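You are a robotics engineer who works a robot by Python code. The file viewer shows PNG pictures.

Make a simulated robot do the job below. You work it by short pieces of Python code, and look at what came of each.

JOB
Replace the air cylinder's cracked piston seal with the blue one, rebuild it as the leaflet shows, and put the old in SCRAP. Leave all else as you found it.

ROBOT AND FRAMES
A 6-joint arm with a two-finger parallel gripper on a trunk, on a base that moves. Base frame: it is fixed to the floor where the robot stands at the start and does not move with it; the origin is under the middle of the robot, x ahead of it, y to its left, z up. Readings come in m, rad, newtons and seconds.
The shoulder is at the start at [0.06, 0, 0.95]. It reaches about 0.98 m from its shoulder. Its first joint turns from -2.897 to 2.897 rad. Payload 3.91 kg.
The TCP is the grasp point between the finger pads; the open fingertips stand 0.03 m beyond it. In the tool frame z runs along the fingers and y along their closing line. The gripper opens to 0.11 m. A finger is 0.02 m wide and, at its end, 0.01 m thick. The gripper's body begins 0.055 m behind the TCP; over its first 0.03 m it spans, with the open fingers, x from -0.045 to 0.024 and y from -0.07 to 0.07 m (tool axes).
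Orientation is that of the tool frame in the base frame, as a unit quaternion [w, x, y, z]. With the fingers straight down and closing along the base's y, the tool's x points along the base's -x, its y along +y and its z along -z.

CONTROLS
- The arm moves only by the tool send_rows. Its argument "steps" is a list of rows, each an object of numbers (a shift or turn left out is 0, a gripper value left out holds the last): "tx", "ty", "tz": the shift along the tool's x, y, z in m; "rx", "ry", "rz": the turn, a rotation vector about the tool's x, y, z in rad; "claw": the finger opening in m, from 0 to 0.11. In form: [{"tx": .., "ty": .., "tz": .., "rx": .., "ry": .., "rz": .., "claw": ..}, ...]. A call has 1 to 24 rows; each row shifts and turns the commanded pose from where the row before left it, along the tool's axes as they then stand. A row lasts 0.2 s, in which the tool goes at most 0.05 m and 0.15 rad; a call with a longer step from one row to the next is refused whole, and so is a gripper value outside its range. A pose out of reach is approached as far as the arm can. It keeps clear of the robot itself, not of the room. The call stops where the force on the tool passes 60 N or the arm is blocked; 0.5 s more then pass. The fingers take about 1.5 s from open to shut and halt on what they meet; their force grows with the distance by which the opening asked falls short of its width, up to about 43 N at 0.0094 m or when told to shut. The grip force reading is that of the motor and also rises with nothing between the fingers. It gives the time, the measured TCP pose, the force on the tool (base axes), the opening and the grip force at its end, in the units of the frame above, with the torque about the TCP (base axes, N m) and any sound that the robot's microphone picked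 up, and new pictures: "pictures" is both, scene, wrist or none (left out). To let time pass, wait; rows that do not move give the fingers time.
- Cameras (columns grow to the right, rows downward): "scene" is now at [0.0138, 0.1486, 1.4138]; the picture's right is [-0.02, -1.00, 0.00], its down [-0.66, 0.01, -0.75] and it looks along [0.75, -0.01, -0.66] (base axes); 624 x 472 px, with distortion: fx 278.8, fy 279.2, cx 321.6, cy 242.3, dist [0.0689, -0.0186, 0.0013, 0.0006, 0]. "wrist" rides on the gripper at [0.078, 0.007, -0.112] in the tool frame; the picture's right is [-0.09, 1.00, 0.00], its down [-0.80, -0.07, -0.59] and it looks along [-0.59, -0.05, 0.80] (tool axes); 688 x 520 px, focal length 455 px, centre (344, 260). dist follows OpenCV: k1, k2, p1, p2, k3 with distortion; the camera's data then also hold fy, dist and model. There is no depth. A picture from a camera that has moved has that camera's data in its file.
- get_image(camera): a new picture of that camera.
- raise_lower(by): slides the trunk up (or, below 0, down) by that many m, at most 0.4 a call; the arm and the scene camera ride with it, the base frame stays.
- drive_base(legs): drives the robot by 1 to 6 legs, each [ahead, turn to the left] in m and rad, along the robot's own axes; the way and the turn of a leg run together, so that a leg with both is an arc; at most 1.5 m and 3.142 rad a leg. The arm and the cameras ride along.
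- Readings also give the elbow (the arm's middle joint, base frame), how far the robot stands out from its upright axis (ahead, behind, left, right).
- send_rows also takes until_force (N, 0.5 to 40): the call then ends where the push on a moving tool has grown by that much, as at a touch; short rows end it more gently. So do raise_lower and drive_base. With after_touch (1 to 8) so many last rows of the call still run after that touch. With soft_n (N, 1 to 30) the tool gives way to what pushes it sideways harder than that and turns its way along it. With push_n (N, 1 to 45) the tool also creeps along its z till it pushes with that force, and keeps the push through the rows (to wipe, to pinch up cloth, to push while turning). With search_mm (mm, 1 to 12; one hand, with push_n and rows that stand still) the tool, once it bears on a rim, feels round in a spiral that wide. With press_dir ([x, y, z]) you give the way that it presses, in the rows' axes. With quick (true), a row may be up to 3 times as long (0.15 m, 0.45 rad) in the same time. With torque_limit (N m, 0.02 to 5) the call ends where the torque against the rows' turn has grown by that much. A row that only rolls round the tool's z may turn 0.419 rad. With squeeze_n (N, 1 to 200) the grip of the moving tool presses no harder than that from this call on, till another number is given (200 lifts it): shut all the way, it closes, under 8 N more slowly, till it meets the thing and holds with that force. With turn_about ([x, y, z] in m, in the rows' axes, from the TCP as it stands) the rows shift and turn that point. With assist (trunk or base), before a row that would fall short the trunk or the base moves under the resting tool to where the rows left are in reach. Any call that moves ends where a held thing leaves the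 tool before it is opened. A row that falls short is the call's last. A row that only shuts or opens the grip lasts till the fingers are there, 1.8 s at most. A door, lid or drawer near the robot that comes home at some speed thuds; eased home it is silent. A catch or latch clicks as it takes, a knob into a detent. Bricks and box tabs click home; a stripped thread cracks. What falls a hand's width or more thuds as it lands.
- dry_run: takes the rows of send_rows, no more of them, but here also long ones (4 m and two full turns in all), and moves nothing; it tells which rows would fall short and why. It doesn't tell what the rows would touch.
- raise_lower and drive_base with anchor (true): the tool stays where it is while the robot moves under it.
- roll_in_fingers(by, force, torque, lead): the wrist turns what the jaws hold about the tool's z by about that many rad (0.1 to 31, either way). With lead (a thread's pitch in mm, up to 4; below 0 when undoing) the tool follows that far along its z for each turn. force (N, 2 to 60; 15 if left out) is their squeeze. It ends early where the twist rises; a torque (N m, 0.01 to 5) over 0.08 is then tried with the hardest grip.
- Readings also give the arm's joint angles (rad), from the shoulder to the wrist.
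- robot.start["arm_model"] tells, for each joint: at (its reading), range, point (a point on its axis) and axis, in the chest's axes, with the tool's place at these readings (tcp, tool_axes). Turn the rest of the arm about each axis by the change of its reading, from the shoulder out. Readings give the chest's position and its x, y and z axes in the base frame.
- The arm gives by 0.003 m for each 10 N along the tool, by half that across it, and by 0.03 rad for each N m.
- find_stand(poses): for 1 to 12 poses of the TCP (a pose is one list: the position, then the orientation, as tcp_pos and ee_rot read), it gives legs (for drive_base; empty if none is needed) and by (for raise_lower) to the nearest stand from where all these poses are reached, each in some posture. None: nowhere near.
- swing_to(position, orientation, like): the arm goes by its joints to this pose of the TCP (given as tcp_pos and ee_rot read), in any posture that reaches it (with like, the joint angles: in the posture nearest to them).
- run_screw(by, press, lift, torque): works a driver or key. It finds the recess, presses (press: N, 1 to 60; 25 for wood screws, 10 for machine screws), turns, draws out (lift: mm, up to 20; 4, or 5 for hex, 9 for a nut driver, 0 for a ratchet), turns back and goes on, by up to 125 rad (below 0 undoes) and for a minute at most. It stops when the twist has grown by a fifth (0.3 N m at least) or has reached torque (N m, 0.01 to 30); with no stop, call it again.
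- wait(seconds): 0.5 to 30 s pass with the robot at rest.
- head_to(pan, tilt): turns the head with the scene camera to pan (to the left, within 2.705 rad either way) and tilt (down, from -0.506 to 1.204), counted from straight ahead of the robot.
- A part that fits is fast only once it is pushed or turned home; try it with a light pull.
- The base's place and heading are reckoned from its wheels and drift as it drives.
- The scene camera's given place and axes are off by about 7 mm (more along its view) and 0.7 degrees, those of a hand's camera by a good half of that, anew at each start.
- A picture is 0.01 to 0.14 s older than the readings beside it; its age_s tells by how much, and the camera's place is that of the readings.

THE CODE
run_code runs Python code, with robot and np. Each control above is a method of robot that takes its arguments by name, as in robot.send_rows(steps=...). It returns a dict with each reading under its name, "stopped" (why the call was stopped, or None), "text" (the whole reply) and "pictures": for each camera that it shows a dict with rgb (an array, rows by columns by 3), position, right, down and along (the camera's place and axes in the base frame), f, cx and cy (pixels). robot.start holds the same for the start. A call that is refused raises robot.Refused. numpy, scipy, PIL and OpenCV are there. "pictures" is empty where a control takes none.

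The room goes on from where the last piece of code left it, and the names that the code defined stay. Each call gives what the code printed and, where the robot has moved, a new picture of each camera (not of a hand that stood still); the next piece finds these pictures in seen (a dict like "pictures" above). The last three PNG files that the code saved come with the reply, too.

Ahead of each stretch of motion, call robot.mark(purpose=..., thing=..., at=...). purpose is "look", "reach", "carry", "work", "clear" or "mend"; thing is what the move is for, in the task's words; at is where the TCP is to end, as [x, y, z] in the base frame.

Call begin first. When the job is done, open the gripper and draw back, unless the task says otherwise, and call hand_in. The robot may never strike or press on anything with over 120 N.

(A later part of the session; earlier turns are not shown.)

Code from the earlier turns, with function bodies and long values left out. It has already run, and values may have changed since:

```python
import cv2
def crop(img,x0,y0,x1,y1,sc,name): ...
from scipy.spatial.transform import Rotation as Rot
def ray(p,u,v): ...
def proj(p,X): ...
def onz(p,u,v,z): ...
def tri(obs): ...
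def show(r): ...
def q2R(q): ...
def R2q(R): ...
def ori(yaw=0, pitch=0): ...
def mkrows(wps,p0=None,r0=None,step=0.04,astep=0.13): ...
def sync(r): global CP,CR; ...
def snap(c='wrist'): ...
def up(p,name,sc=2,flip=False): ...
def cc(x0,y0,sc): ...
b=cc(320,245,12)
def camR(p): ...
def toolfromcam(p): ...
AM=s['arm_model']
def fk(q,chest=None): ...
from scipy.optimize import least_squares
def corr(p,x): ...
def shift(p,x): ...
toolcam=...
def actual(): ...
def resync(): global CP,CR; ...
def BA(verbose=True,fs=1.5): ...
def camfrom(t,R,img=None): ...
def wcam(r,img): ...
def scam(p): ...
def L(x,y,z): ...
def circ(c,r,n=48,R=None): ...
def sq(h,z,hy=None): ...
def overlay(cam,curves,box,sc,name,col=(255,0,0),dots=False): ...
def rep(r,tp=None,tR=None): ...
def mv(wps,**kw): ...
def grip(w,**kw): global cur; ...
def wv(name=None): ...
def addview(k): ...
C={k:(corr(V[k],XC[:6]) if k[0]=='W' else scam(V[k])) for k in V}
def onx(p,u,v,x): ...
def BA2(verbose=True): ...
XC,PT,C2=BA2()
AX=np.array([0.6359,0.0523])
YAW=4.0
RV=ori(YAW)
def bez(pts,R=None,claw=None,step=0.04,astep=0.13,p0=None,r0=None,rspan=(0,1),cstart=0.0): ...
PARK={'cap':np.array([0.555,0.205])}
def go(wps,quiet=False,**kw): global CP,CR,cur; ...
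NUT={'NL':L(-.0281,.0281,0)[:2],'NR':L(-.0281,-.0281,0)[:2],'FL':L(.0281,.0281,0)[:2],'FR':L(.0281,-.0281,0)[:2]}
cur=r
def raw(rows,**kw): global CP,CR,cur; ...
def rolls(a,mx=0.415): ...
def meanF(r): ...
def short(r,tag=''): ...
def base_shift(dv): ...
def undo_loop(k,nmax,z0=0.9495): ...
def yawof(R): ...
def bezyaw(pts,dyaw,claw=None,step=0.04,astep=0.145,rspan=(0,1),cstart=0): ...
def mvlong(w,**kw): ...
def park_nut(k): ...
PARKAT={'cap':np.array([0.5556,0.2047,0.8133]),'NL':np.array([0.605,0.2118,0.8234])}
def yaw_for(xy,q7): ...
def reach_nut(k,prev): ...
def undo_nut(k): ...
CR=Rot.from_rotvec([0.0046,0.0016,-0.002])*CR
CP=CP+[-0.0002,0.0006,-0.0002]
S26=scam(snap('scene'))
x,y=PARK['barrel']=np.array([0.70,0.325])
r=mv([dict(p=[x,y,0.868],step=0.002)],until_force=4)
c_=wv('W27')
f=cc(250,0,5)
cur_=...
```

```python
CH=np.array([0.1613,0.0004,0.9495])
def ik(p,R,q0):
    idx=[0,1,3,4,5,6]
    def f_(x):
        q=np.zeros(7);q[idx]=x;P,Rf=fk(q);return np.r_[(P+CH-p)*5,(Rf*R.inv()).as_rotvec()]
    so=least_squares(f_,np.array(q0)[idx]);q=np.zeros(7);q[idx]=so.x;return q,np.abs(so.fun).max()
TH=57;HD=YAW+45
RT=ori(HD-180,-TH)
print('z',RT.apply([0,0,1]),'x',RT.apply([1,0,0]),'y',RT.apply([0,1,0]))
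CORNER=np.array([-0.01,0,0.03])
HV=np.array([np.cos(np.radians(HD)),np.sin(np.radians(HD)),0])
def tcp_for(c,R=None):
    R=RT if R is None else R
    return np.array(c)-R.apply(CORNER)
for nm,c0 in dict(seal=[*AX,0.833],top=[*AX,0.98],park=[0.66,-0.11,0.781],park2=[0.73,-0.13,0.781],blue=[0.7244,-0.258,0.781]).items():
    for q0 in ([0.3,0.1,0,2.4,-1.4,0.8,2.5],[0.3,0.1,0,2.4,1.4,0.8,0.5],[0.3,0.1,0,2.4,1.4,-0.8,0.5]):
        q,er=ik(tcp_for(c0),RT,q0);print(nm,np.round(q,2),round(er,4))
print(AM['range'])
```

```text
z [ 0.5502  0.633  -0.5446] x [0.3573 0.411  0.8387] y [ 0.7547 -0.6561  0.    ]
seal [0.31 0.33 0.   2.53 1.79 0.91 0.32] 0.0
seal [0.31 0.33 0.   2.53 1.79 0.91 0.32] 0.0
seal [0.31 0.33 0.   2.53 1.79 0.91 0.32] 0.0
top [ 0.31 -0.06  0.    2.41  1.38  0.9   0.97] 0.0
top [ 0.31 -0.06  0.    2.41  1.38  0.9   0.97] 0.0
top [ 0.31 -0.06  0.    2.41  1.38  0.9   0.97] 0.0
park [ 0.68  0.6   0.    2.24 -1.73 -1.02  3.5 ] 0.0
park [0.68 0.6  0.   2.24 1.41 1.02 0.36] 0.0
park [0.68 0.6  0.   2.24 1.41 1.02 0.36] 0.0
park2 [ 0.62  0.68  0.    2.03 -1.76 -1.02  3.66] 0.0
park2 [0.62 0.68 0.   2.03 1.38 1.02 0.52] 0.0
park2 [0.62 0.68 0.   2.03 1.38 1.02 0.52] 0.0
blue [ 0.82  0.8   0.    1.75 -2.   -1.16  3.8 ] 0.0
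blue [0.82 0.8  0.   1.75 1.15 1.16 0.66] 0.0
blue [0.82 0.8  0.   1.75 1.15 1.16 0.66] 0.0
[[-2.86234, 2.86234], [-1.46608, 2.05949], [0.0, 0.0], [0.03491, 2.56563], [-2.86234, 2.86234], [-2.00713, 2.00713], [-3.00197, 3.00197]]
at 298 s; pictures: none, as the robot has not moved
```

```python
x,y=CP[:2]
X0=0.001   # corner 1 mm beyond the ring's centre
def ringpose(c,z): return tcp_for(np.array([c[0],c[1],z])+X0*HV)
top=ringpose(AX,0.935)
w=[dict(p=[x,y,0.92],R=RV,n=1)]+bez([[x,y,1.08],[0.60,0.12,1.10],top+[0,0,0.09],top],RT,p0=[x,y,0.92],r0=RV,claw=0.046,cstart=0.15,rspan=(0.05,0.9))
print(len(w))
q=np.array(cur['joint angles'])
for wp in w:
    q,er=ik(wp['p'],wp['R'],q);print(np.round(wp['p'],3),np.round(q,2),round(er,4))
rows,p_,R_=mkrows(w[::2]+[w[-1]]+[dict(p=ringpose(AX,0.87),n=1),dict(p=ringpose(AX,0.85),n=1),dict(p=ringpose(AX,0.832),n=1),dict(p=ringpose(AX,0.97),n=1),dict(p=ringpose([0.66,-0.11],0.9),n=1),dict(p=ringpose([0.66,-0.11],0.781),n=1),dict(p=ringpose([0.724,-0.258],0.781),n=1)])
print(len(rows),robot.dry_run(steps=rows)['text'])
```

```text
24
[0.7   0.325 0.92 ] [-0.6   0.54  0.    1.55  0.    1.06  0.53] 0.0
[0.699 0.324 0.939] [-0.59  0.52  0.    1.53  0.    1.1   0.52] 0.0
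[0.698 0.32  0.957] [-0.57  0.49  0.    1.52  0.06  1.12  0.57] 0.0
[0.695 0.314 0.975] [-0.54  0.45  0.    1.53  0.13  1.14  0.62] 0.0
[0.691 0.306 0.991] [-0.51  0.42  0.    1.55  0.19  1.15  0.67] 0.0
[0.687 0.295 1.006] [-0.48  0.37  0.    1.58  0.26  1.15  0.72] 0.0
[0.681 0.283 1.019] [-0.44  0.33  0.    1.62  0.33  1.14  0.77] 0.0
[0.676 0.269 1.031] [-0.4   0.28  0.    1.67  0.39  1.13  0.81] 0.0
[0.67  0.254 1.04 ] [-0.35  0.23  0.    1.72  0.46  1.11  0.85] 0.0
[0.664 0.238 1.048] [-0.31  0.19  0.    1.78  0.53  1.1   0.88] 0.0
[0.658 0.221 1.054] [-0.26  0.14  0.    1.83  0.59  1.08  0.91] 0.0
[0.652 0.203 1.058] [-0.21  0.1   0.    1.89  0.66  1.06  0.93] 0.0
[0.646 0.186 1.061] [-0.15  0.06  0.    1.95  0.73  1.05  0.95] 0.0
[0.641 0.168 1.062] [-0.1   0.02  0.    2.01  0.8   1.03  0.97] 0.0
[0.636 0.149 1.062] [-0.04 -0.01  0.    2.07  0.87  1.02  0.99] 0.0
[0.632 0.131 1.06 ] [ 0.02 -0.04  0.    2.12  0.93  1.01  1.  ] 0.0
[0.628 0.113 1.055] [ 0.08 -0.06  0.    2.18  1.    0.99  1.01] 0.0
[0.625 0.096 1.049] [ 0.14 -0.08  0.    2.23  1.07  0.98  1.01] 0.0
[0.623 0.079 1.04 ] [ 0.19 -0.08  0.    2.28  1.15  0.96  1.01] 0.0
[0.622 0.065 1.028] [ 0.23 -0.08  0.    2.33  1.23  0.94  1.  ] 0.0
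[0.622 0.053 1.013] [ 0.27 -0.07  0.    2.39  1.32  0.91  0.99] 0.0
[0.623 0.044 0.997] [ 0.29 -0.05  0.    2.43  1.41  0.88  0.94] 0.0
[0.623 0.04  0.978] [ 0.3  -0.    0.    2.45  1.45  0.88  0.86] 0.0
[0.624 0.038 0.96 ] [0.31 0.04 0.   2.47 1.5  0.88 0.78] 0.0
20 every row is in reach
at 298 s; pictures: scene, wrist
```

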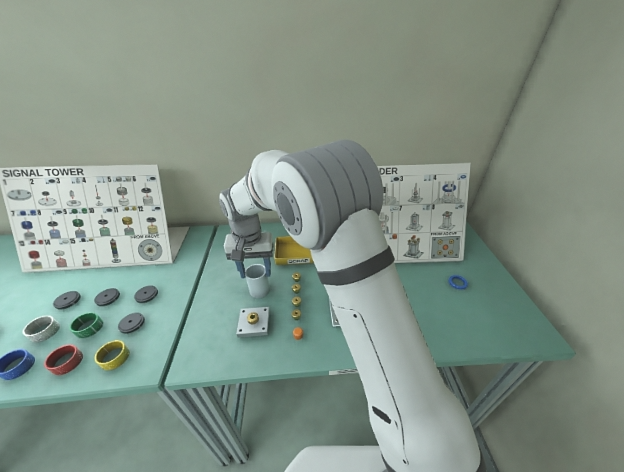

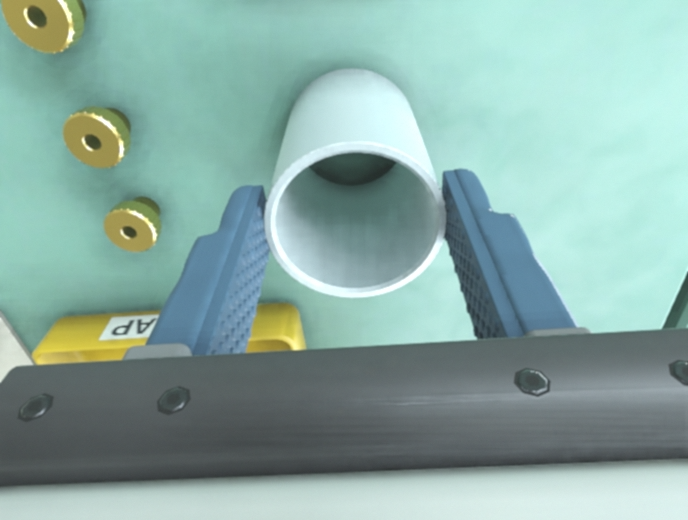

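```python
robot.mark(purpose='clear',thing='barrel',at=[x,y,0.92])
r=grip(0.07)
robot.mark(purpose='reach',thing='piston disc',at=list(ringpose(AX,0.849)))
r=mv(w)
c_=wv('W28')
STK=[circ([*AX,0.855],0.0245),circ([*AX,0.847],0.0245),circ([*AX,0.855],0.007)]+[circ([*NUT[k],0.922],0.0018) for k in NUT]+[circ([*AX,0.9535],0.0045)]
overlay(c_,STK,(200,40,520,360),3.2,'a.png',dots=True)
crop(snap('scene')['rgb'],320,210,480,340,7,'b.png')
```

```text
stop: None | t 299.2 F [0.8, -0.5, 0.3] M [0.01, 0.03, -0.03] w 0.0701 ff 0.1
   at [0.7001 0.3251 0.8749] z-axis [ 0.002  0.    -1.   ] yaw 4.1 q [-0.597, 0.586, 0.0, 1.592, -0.002, 0.962, 0.527] err mm [ 0.1  0.1 -0.2] rot [ 0.    -0.002  0.002]
   > mean force: [0.01, -0.05, -0.18]
stop: None | t 304.5 F [-0.8, -0.1, 0.1] M [0.02, 0.02, -0.02] w 0.0459 ff 0.2
   at [0.6226 0.036  0.9599] z-axis [ 0.549  0.632 -0.547] yaw -131.0 q [0.309, 0.037, 0.0, 2.468, 1.494, 0.88, 0.787] err mm [-1.  -2.2  0.2] rot [-0.003  0.001  0.   ]
at 304 s; pictures: scene, wrist, a.png, b.png
```

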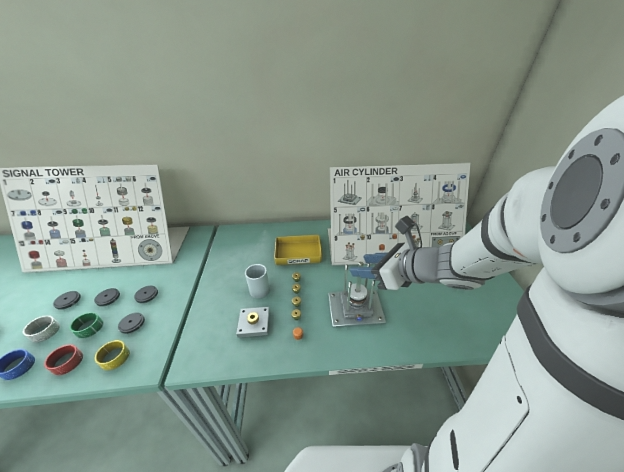

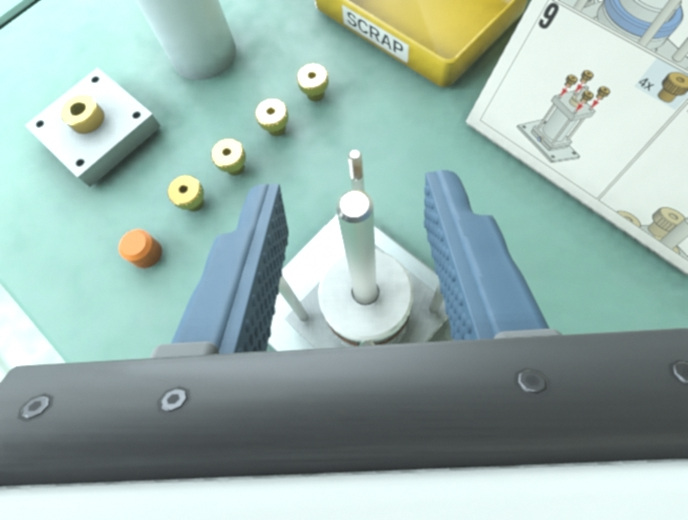

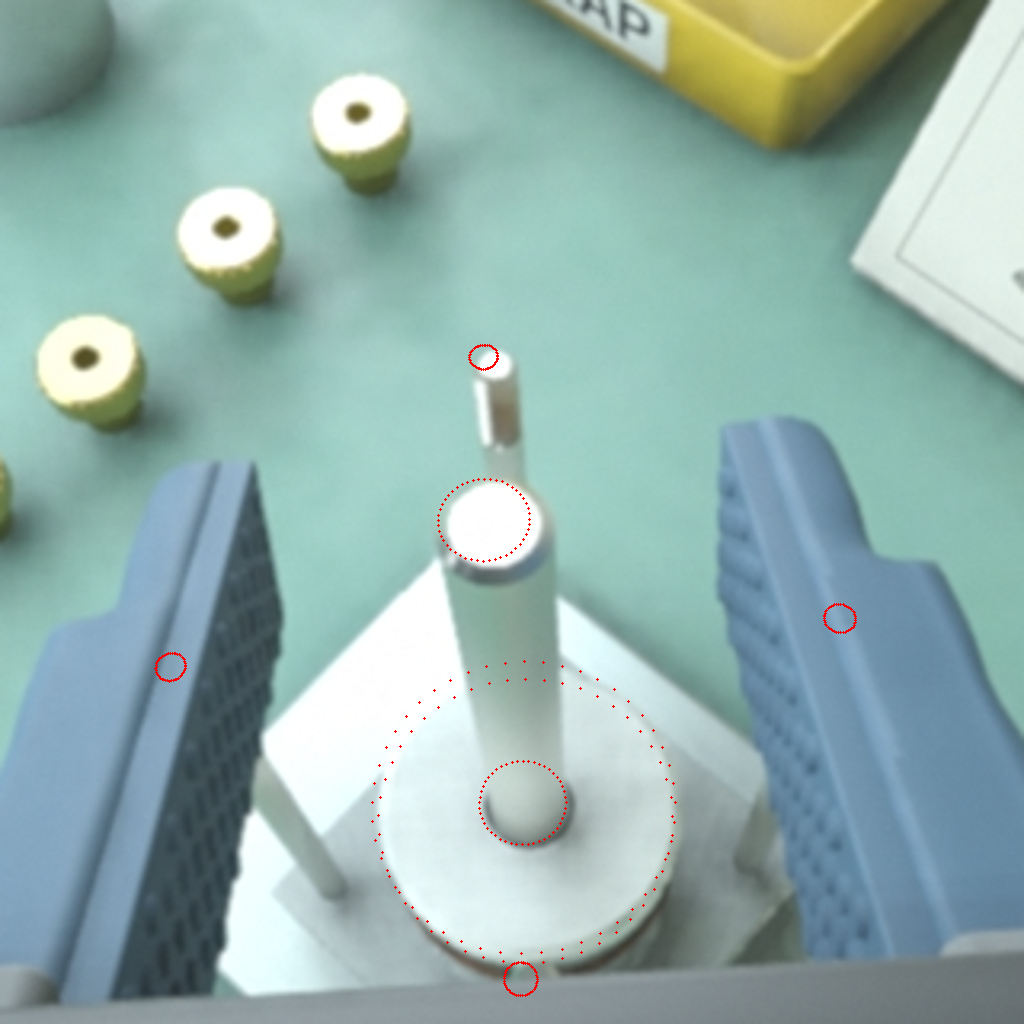

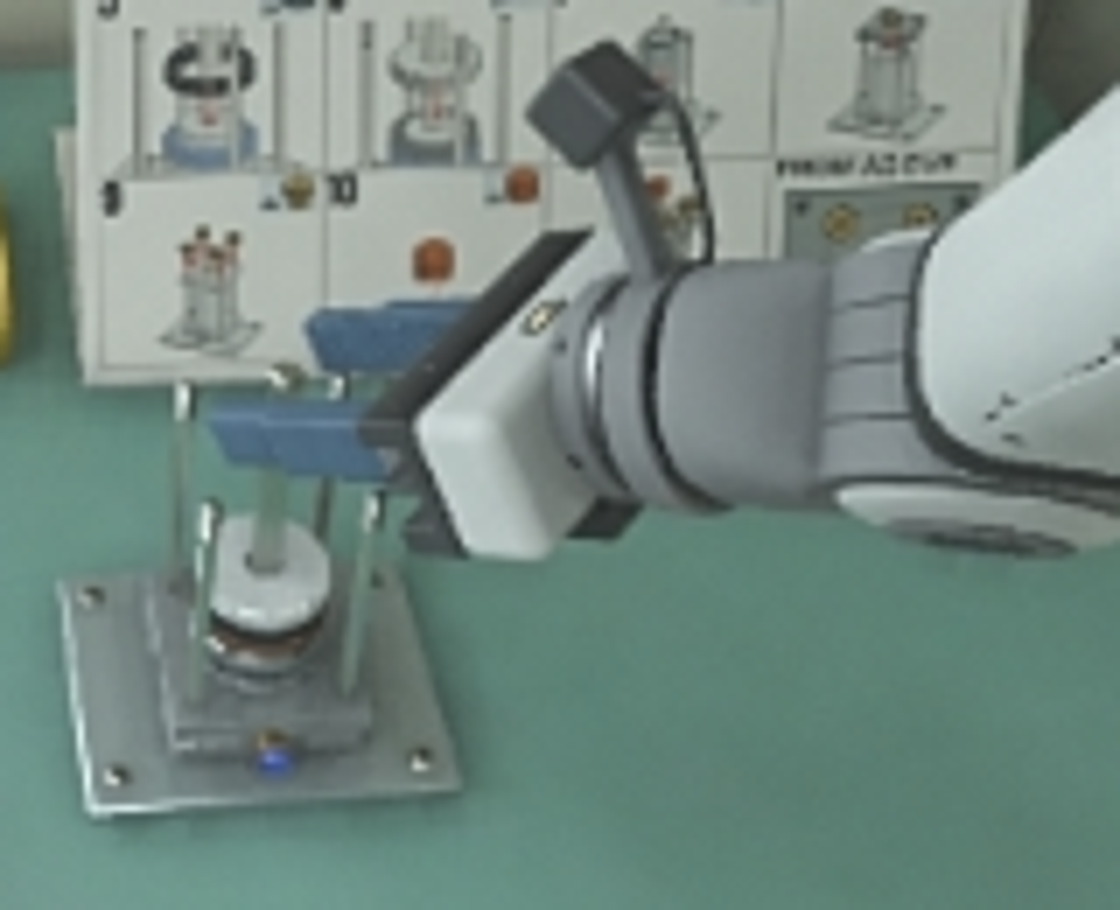

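```python
TC=corr(toolcam,XC[:6])
def intool(uv,z,r=None):
    """point at world height z seen at uv -> its offset from the fingers' low corner: (ahead along heading, tool y, up)"""
    r=r or cur;c_=wcam(r,None);P=onz(c_,*uv,z);R=q2R(r['ee_rot'])
    d_=P-(np.array(r['tcp_pos'])+R.apply(CORNER));YV=RT.apply([0,1,0])
    return np.round(np.array([d_@HV,d_@YV,d_[2]])*1000,1)
g_=cc(200,40,3.2)
print('FL stud',intool(g_(495,364),0.922),'expect ahead 38.7')
print('rod',intool(g_(494,524),0.9535),'expect ahead -1')
print('disc hole',intool(g_(528,806),0.855))
r=mv([dict(p=ringpose(AX,0.915),R=RT,step=0.005),dict(p=ringpose(AX,0.862),R=RT,step=0.01)],until_force=6)
c_=wv('W29')
overlay(c_,STK,(200,40,520,360),3.2,'a.png',dots=True)
crop(snap('scene')['rgb'],320,240,440,340,9,'b.png')
```

```text
FL stud [ 40.    0.7 -13.1] expect ahead 38.7
rod [ 0.8  0.3 18.4] expect ahead -1
disc hole [  0.8   0.1 -80.1]
stop: None | t 307.7 F [-0.6, 0.3, -0.3] M [-0.02, -0.03, 0.0] w 0.0459 ff 0.0
   at [0.6241 0.0382 0.8895] z-axis [ 0.549  0.632 -0.547] yaw -131.0 q [0.304, 0.234, 0.0, 2.52, 1.707, 0.883, 0.459] err mm [0.5 0.  2.8] rot [-0.003  0.001  0.   ]
at 308 s; pictures: scene, wrist, a.png, b.png
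```

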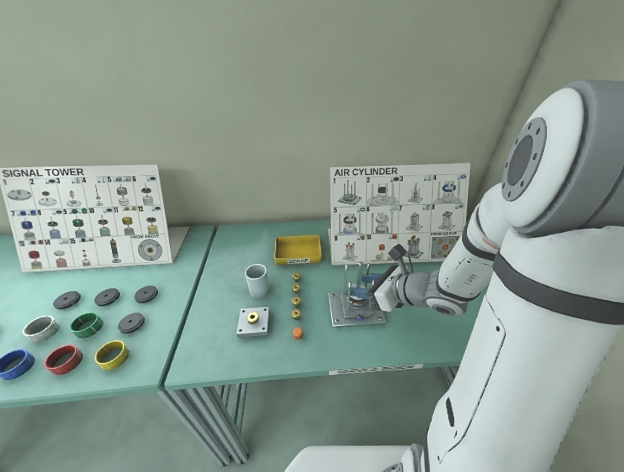

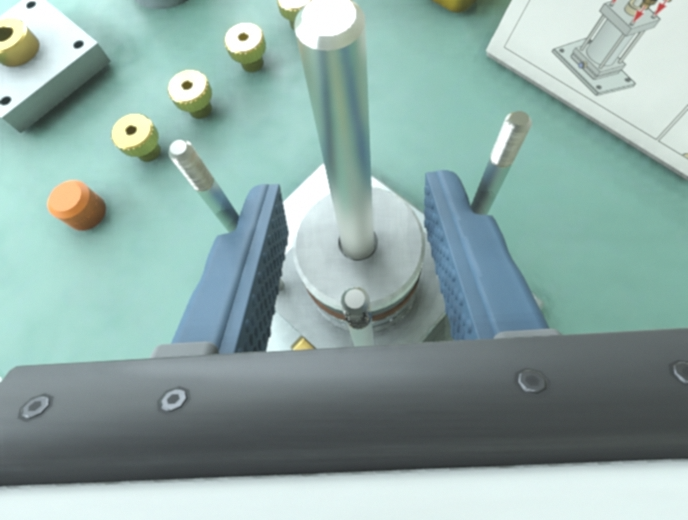

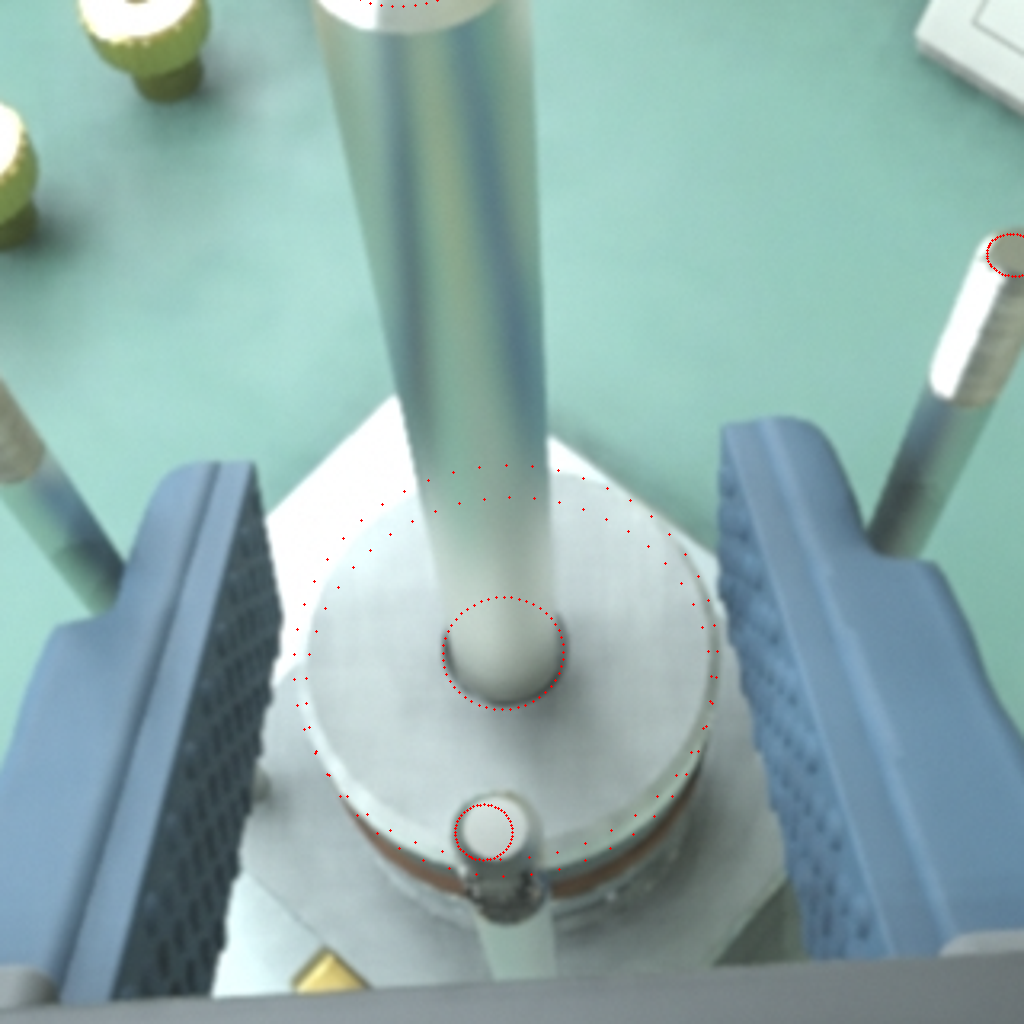

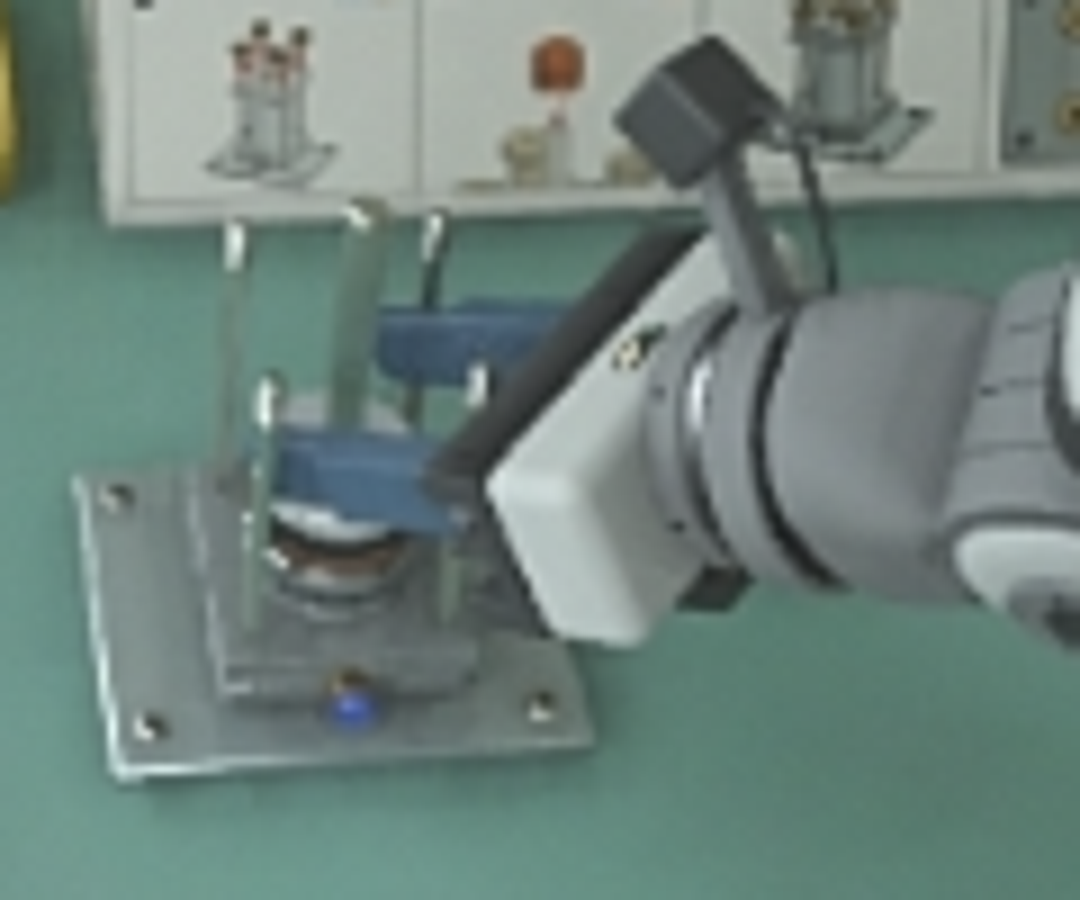

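```python
crop(c_['rgb'],160,100,540,340,3,'a.png')
def pnp_shift(cam,obs,rot=False):
    """world translation (and small rotation) of the camera that best fits known points"""
    def mk(x):
        q=dict(cam);q['position']=cam['position']+x[:3];Rr=Rot.from_rotvec(x[3:])
        for kk in('right','down','along'):q[kk]=Rr.apply(cam[kk])
        return q
    def f_(x):
        q=mk(x);return np.r_[np.concatenate([(proj(q,X)[0]-uv)/0.5 for X,uv in obs]),x[:3]/0.002,x[3:]/0.002]
    so=least_squares(f_,np.zeros(6),x_scale=0.001);print('shift mm',np.round(so.x*1000,1),'res',np.round(so.fun[:-6]*0.5,1));return mk(so.x),so.x
im=S26['rgb'].astype(float)
for z in np.arange(0.808,0.862,0.002):
    vals=[]
    for an in np.radians([160,168,176]):
        P=np.array([AX[0]+0.0245*np.cos(an),AX[1]+0.0245*np.sin(an),z]);u,v=proj(S26,P)[0]
        vals.append(cv2.getRectSubPix(S26['rgb'],(1,1),(float(u-0.5),float(v-0.5)))[0,0])
    print('%.3f'%z,np.mean(vals,0).round())
```

```text
0.808 [ 93. 103. 104.]
0.810 [103. 113. 114.]
0.812 [111. 121. 122.]
0.814 [108. 118. 119.]
0.816 [ 96. 106. 107.]
0.818 [80. 90. 91.]
0.820 [71. 81. 82.]
0.822 [84. 94. 94.]
0.824 [103. 112. 111.]
0.826 [122. 129. 127.]
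0.828 [135. 140. 137.]
0.830 [130. 132. 127.]
0.832 [117. 115. 110.]
0.834 [98. 94. 87.]
0.836 [82. 77. 70.]
0.838 [70. 66. 60.]
0.840 [58. 57. 52.]
0.842 [56. 57. 54.]
0.844 [63. 68. 66.]
0.846 [ 92. 100.  99.]
0.848 [130. 140. 139.]
0.850 [156. 168. 166.]
0.852 [173. 185. 184.]
0.854 [183. 196. 194.]
0.856 [187. 200. 198.]
0.858 [178. 191. 189.]
0.860 [170. 183. 180.]
at 308 s; pictures: a.png
```

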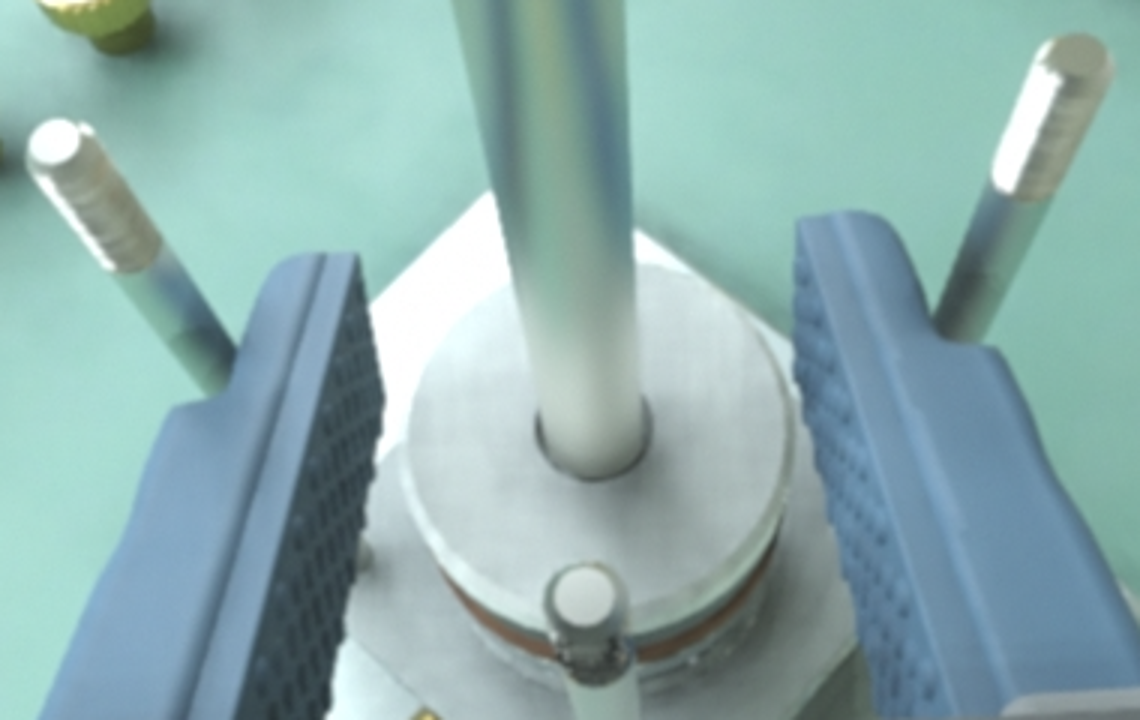

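```python
h_=cc(160,100,3)
obs=[([*NUT['NL'],0.922],h_(57,141)),([*NUT['FR'],0.922],h_(1072,57)),([*NUT['NR'],0.922],h_(583,597))]
c2,sh=pnp_shift(C['W29'],obs)
YV=RT.apply([0,1,0])
def corner_from(cam):
    # tool pose from a (corrected) camera pose
    Rc=Rot.from_matrix(camR(cam));Rt=Rc*Rot.from_matrix(camR(TC)).inv();t=cam['position']-Rt.apply(TC['position'])
    return t+Rt.apply(CORNER),t,Rt
cn,t_,Rt_=corner_from(c2)
d_=cn-[*AX,0];print('corner ahead %.1f side %.1f z %.4f'%(d_@HV*1000,d_@YV*1000,cn[2]),'cmd corner',CP+CR.apply(CORNER))
for z in(0.853,0.855,0.857):
    pts=np.array([onz(c2,*h_(*uv),z) for uv in[(410,440),(440,340),(680,272),(770,350),(788,440),(740,545),(460,548),(660,596)]])
    so=least_squares(lambda x:np.hypot(pts[:,0]-x[0],pts[:,1]-x[1])-x[2],[.63,.05,.025]);print(z,so.x,onz(c2,*h_(594,427),z))
print(tri([(c2,*h_(594,427)),(C['W26'],*f(503,337)),(C['W24'],352.3,176)]))
```

```text
shift mm [-0.8  0.1  0.5 -1.7 -0.7  0.3] res [-0.2  0.9  0.7  0.1 -0.5 -0.9]
corner ahead 0.7 side -0.1 z 0.8651 cmd corner [0.6366 0.0531 0.862 ]
0.853 [0.6372 0.0533 0.0237] [0.6365 0.0532 0.853 ]
0.855 [0.6367 0.0527 0.0234] [0.636  0.0526 0.855 ]
0.857 [0.6362 0.052  0.0231] [0.6354 0.0519 0.857 ]
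(array([0.636 , 0.0526, 0.8541]), [array([0.1, 0.9]), array([ 0.4, -0.3]), array([-0. ,  1.1])])
at 308 s; pictures: none, as the robot has not moved
```

```python
def corner_read(r=None):
    r=r or cur;cn=np.array(r['tcp_pos'])+q2R(r['ee_rot']).apply(CORNER);d_=cn-[*AX,0]
    print('   corner by reading: ahead %.1f side %.1f z %.4f'%(d_@HV*1000,d_@YV*1000,cn[2]));return cn
r=mv([dict(p=CP,R=RT,claw=0.0522,n=2),dict(p=ringpose(AX,0.8485),R=RT,step=0.003)],until_force=5)
corner_read()
c_=wv('W30');crop(c_['rgb'],160,60,540,350,3,'a.png')
```

```text
stop: None | t 309.6 F [2.5, -0.8, 1.8] M [0.04, 0.03, -0.08] w 0.0513 ff 0.0
   at [0.6248 0.0387 0.8768] z-axis [ 0.551  0.631 -0.546] yaw -131.1 q [0.305, 0.274, 0.0, 2.527, 1.744, 0.894, 0.401] err mm [1.2 0.5 3.6] rot [-0.001  0.    -0.002]
   corner by reading: ahead 2.1 side 0.6 z 0.8521
at 310 s; pictures: scene, wrist, a.png
```

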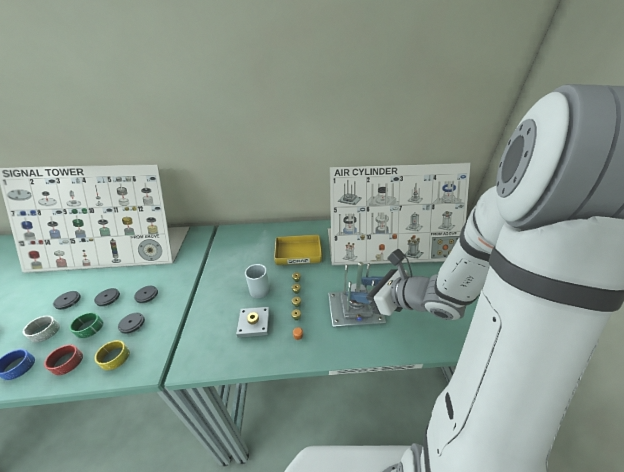

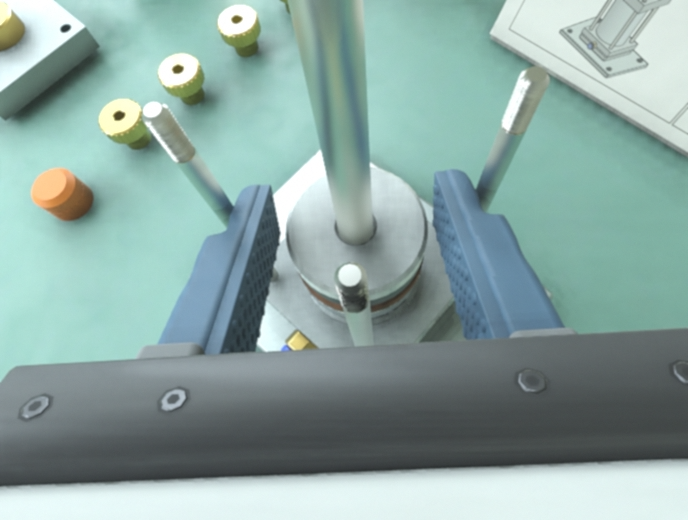

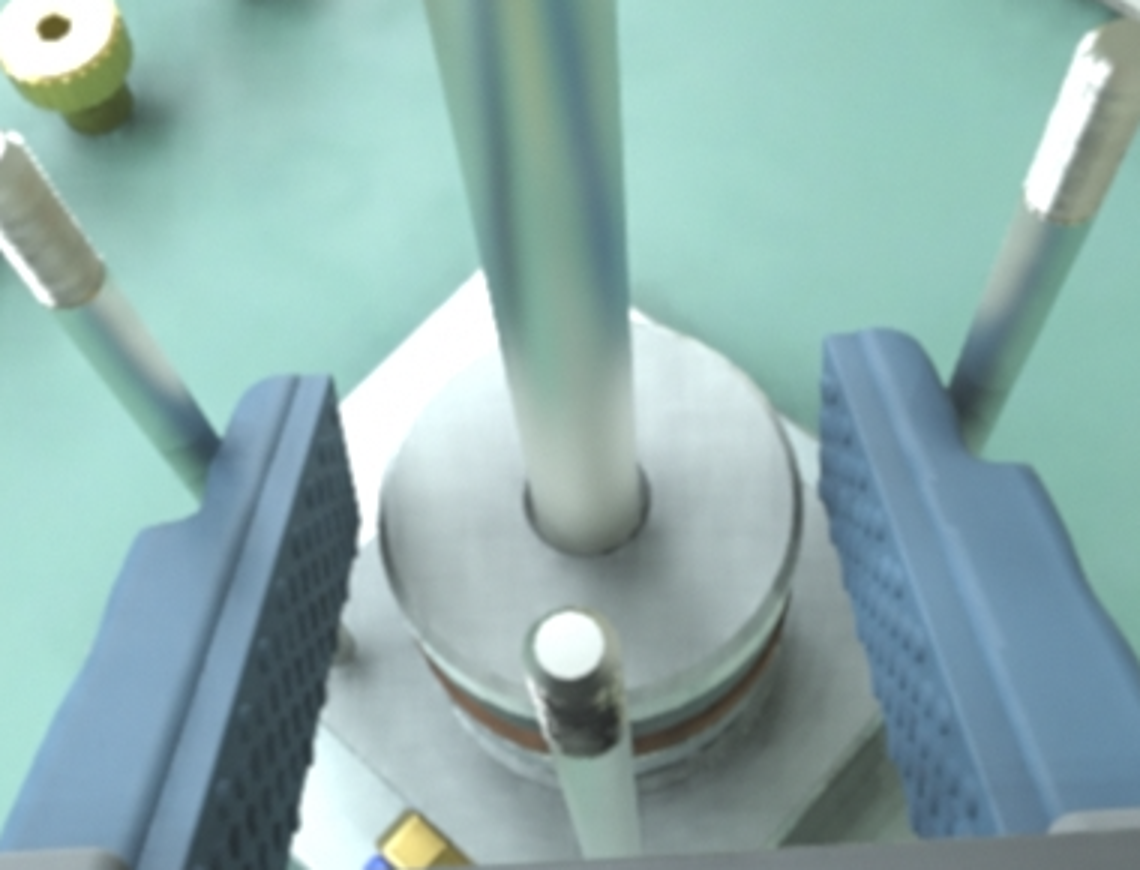

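```python
h_=cc(160,60,3)
obs=[([*NUT['NL'],0.922],(153,110)),([*NUT['FR'],0.922],(537.5,75.5)),([*NUT['NR'],0.922],h_(569,646))]
def where(cam,obs):
    c2,sh=pnp_shift(cam,obs);cn,t_,Rt_=corner_from(c2)
    d_=cn-[*AX,0];print('   corner by picture: ahead %.1f side %.1f z %.4f'%(d_@HV*1000,d_@YV*1000,cn[2]));return c2,cn
c2,cn=where(C['W30'],obs)
r=mv([dict(p=CP+0.0004*YV+[0,0,-0.0022],n=2)]);corner_read()
r=grip(0.0425);corner_read()
DISCG=CP.copy()
c_=wv('W31');crop(c_['rgb'],140,50,560,350,2.8,'a.png')
crop(snap('scene')['rgb'],330,260,410,330,13,'b.png')
```

```text
shift mm [-1.6 -0.7 -0.4 -0.2 -0.6  2.3] res [ 0.   0.1 -0.3 -0.4  0.3  0.3]
   corner by picture: ahead 0.6 side -0.3 z 0.8517
stop: None | t 310.2 F [0.5, -1.2, 1.9] M [0.05, 0.0, -0.02] w 0.0514 ff 0.0
   at [0.6238 0.0377 0.8739] z-axis [ 0.548  0.631 -0.549] yaw -131.0 q [0.307, 0.283, 0.0, 2.527, 1.747, 0.894, 0.393] err mm [-0.1 -0.2  2.9] rot [-0.004  0.003  0.001]
   corner by reading: ahead 0.6 side 0.4 z 0.8491
stop: None | t 311.1 F [0.9, 0.6, 1.6] M [0.05, -0.01, 0.0] w 0.0478 ff 24.9
   at [0.6242 0.0378 0.8735] z-axis [ 0.555  0.63  -0.544] yaw -131.1 q [0.307, 0.286, 0.0, 2.531, 1.758, 0.899, 0.377] err mm [ 0.3 -0.1  2.5] rot [-0.003 -0.006 -0.002]
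   > mean force: [0.27, -0.2, 0.15]
   corner by reading: ahead 1.1 side 0.9 z 0.8488
at 311 s; pictures: scene, wrist, a.png, b.png
```

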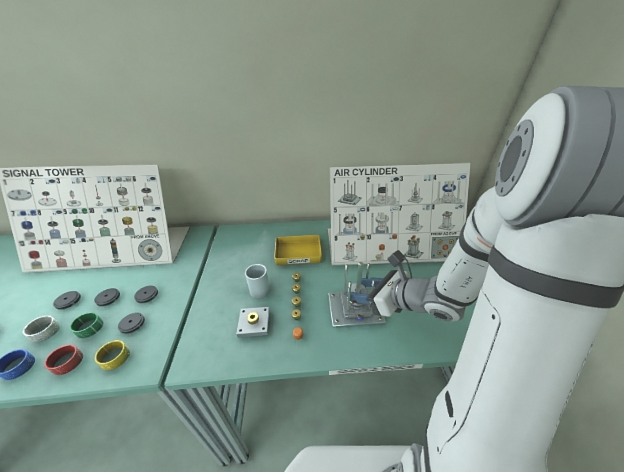

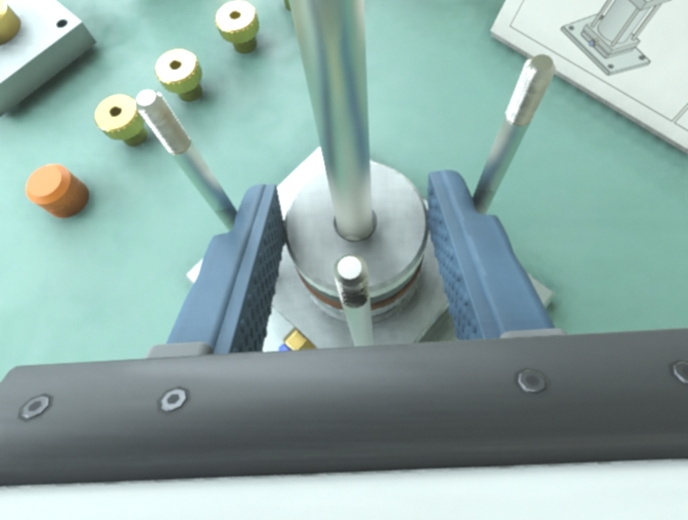

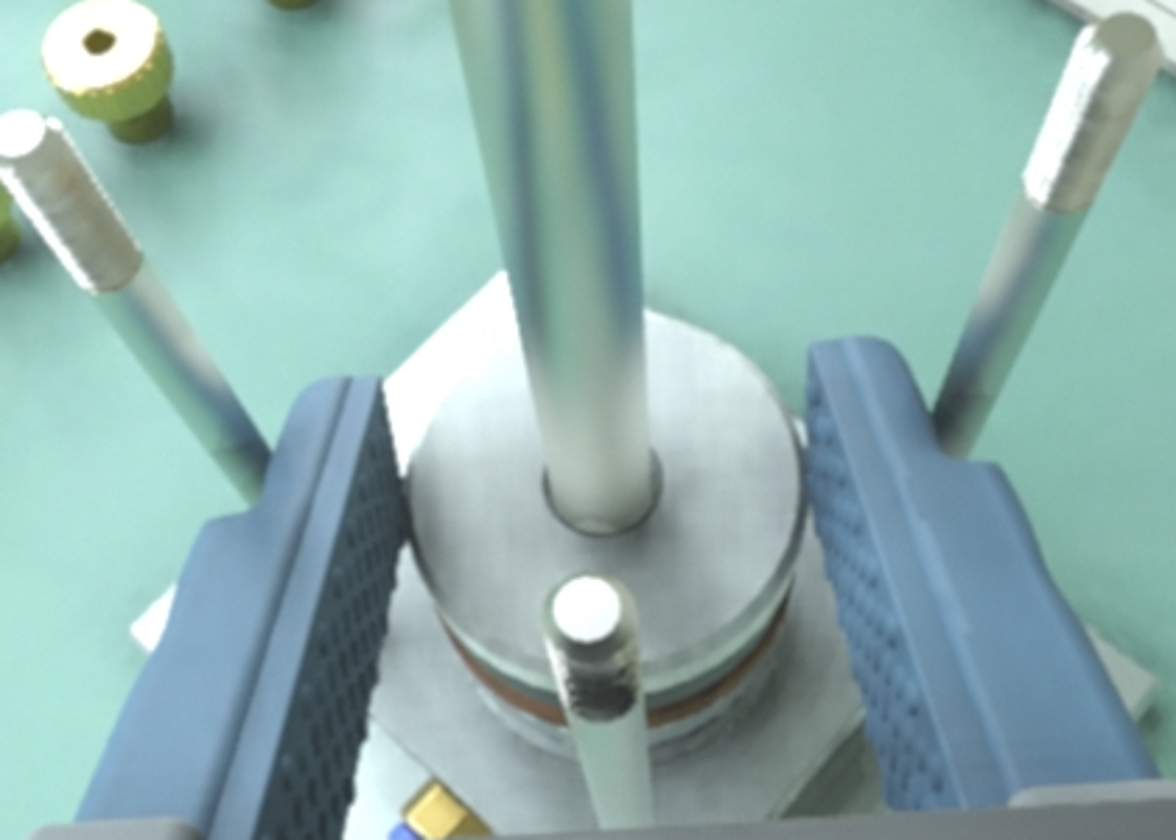

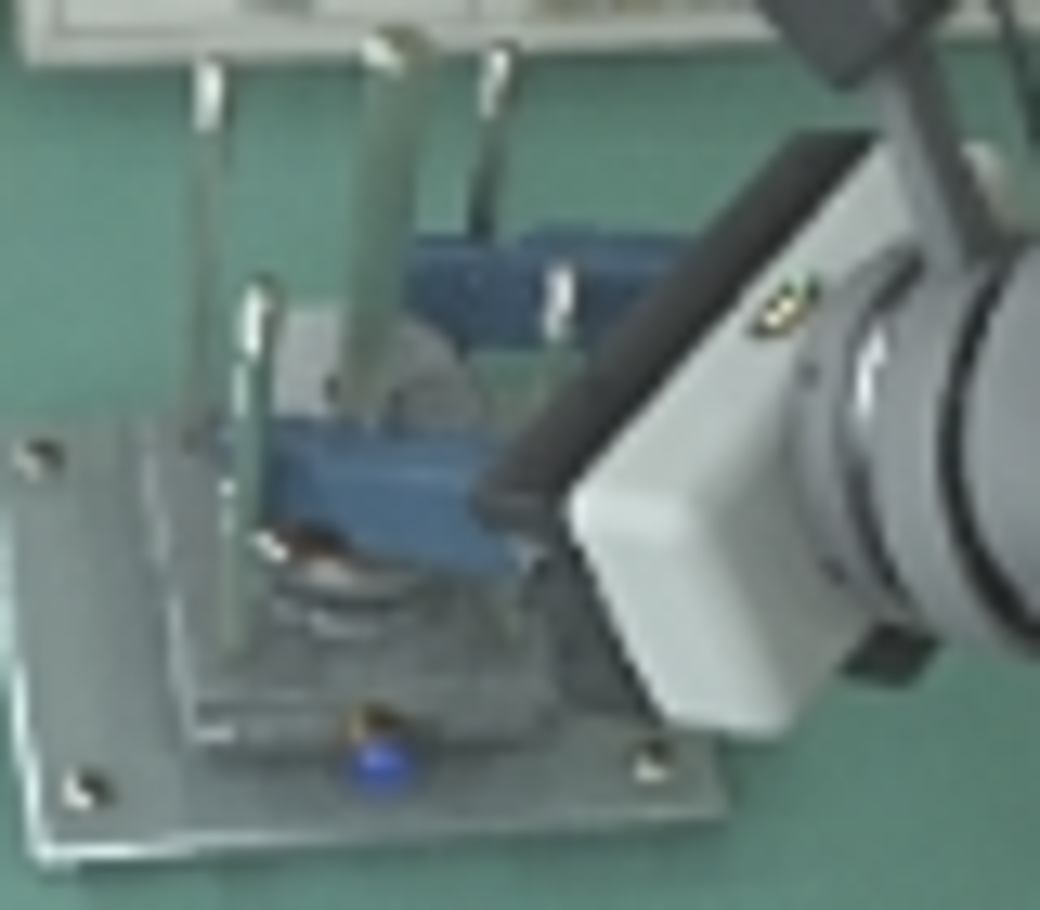

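```python
PARK['disc']=np.array([0.645,-0.115]);PARK['ring']=np.array([0.725,-0.135])
robot.mark(purpose='carry',thing='piston disc',at=list(ringpose(PARK['disc'],0.781)))
r=mv([dict(p=CP+[0,0,0.022],step=0.004)],until_force=6);corner_read()
c_=wv('W32');crop(c_['rgb'],140,70,560,370,2.8,'a.png')
crop(snap('scene')['rgb'],330,255,410,325,13,'b.png')
```

```text
stop: None | t 312.6 F [0.7, -0.3, 0.0] M [0.0, -0.04, -0.03] w 0.0478 ff 26.1
   at [0.6238 0.0379 0.8954] z-axis [ 0.555  0.63  -0.544] yaw -131.1 q [0.307, 0.216, 0.0, 2.524, 1.696, 0.887, 0.471] err mm [-0.1 -0.   2.4] rot [-0.003 -0.006 -0.002]
   corner by reading: ahead 0.9 side 0.5 z 0.8707
at 313 s; pictures: scene, wrist, a.png, b.png
```

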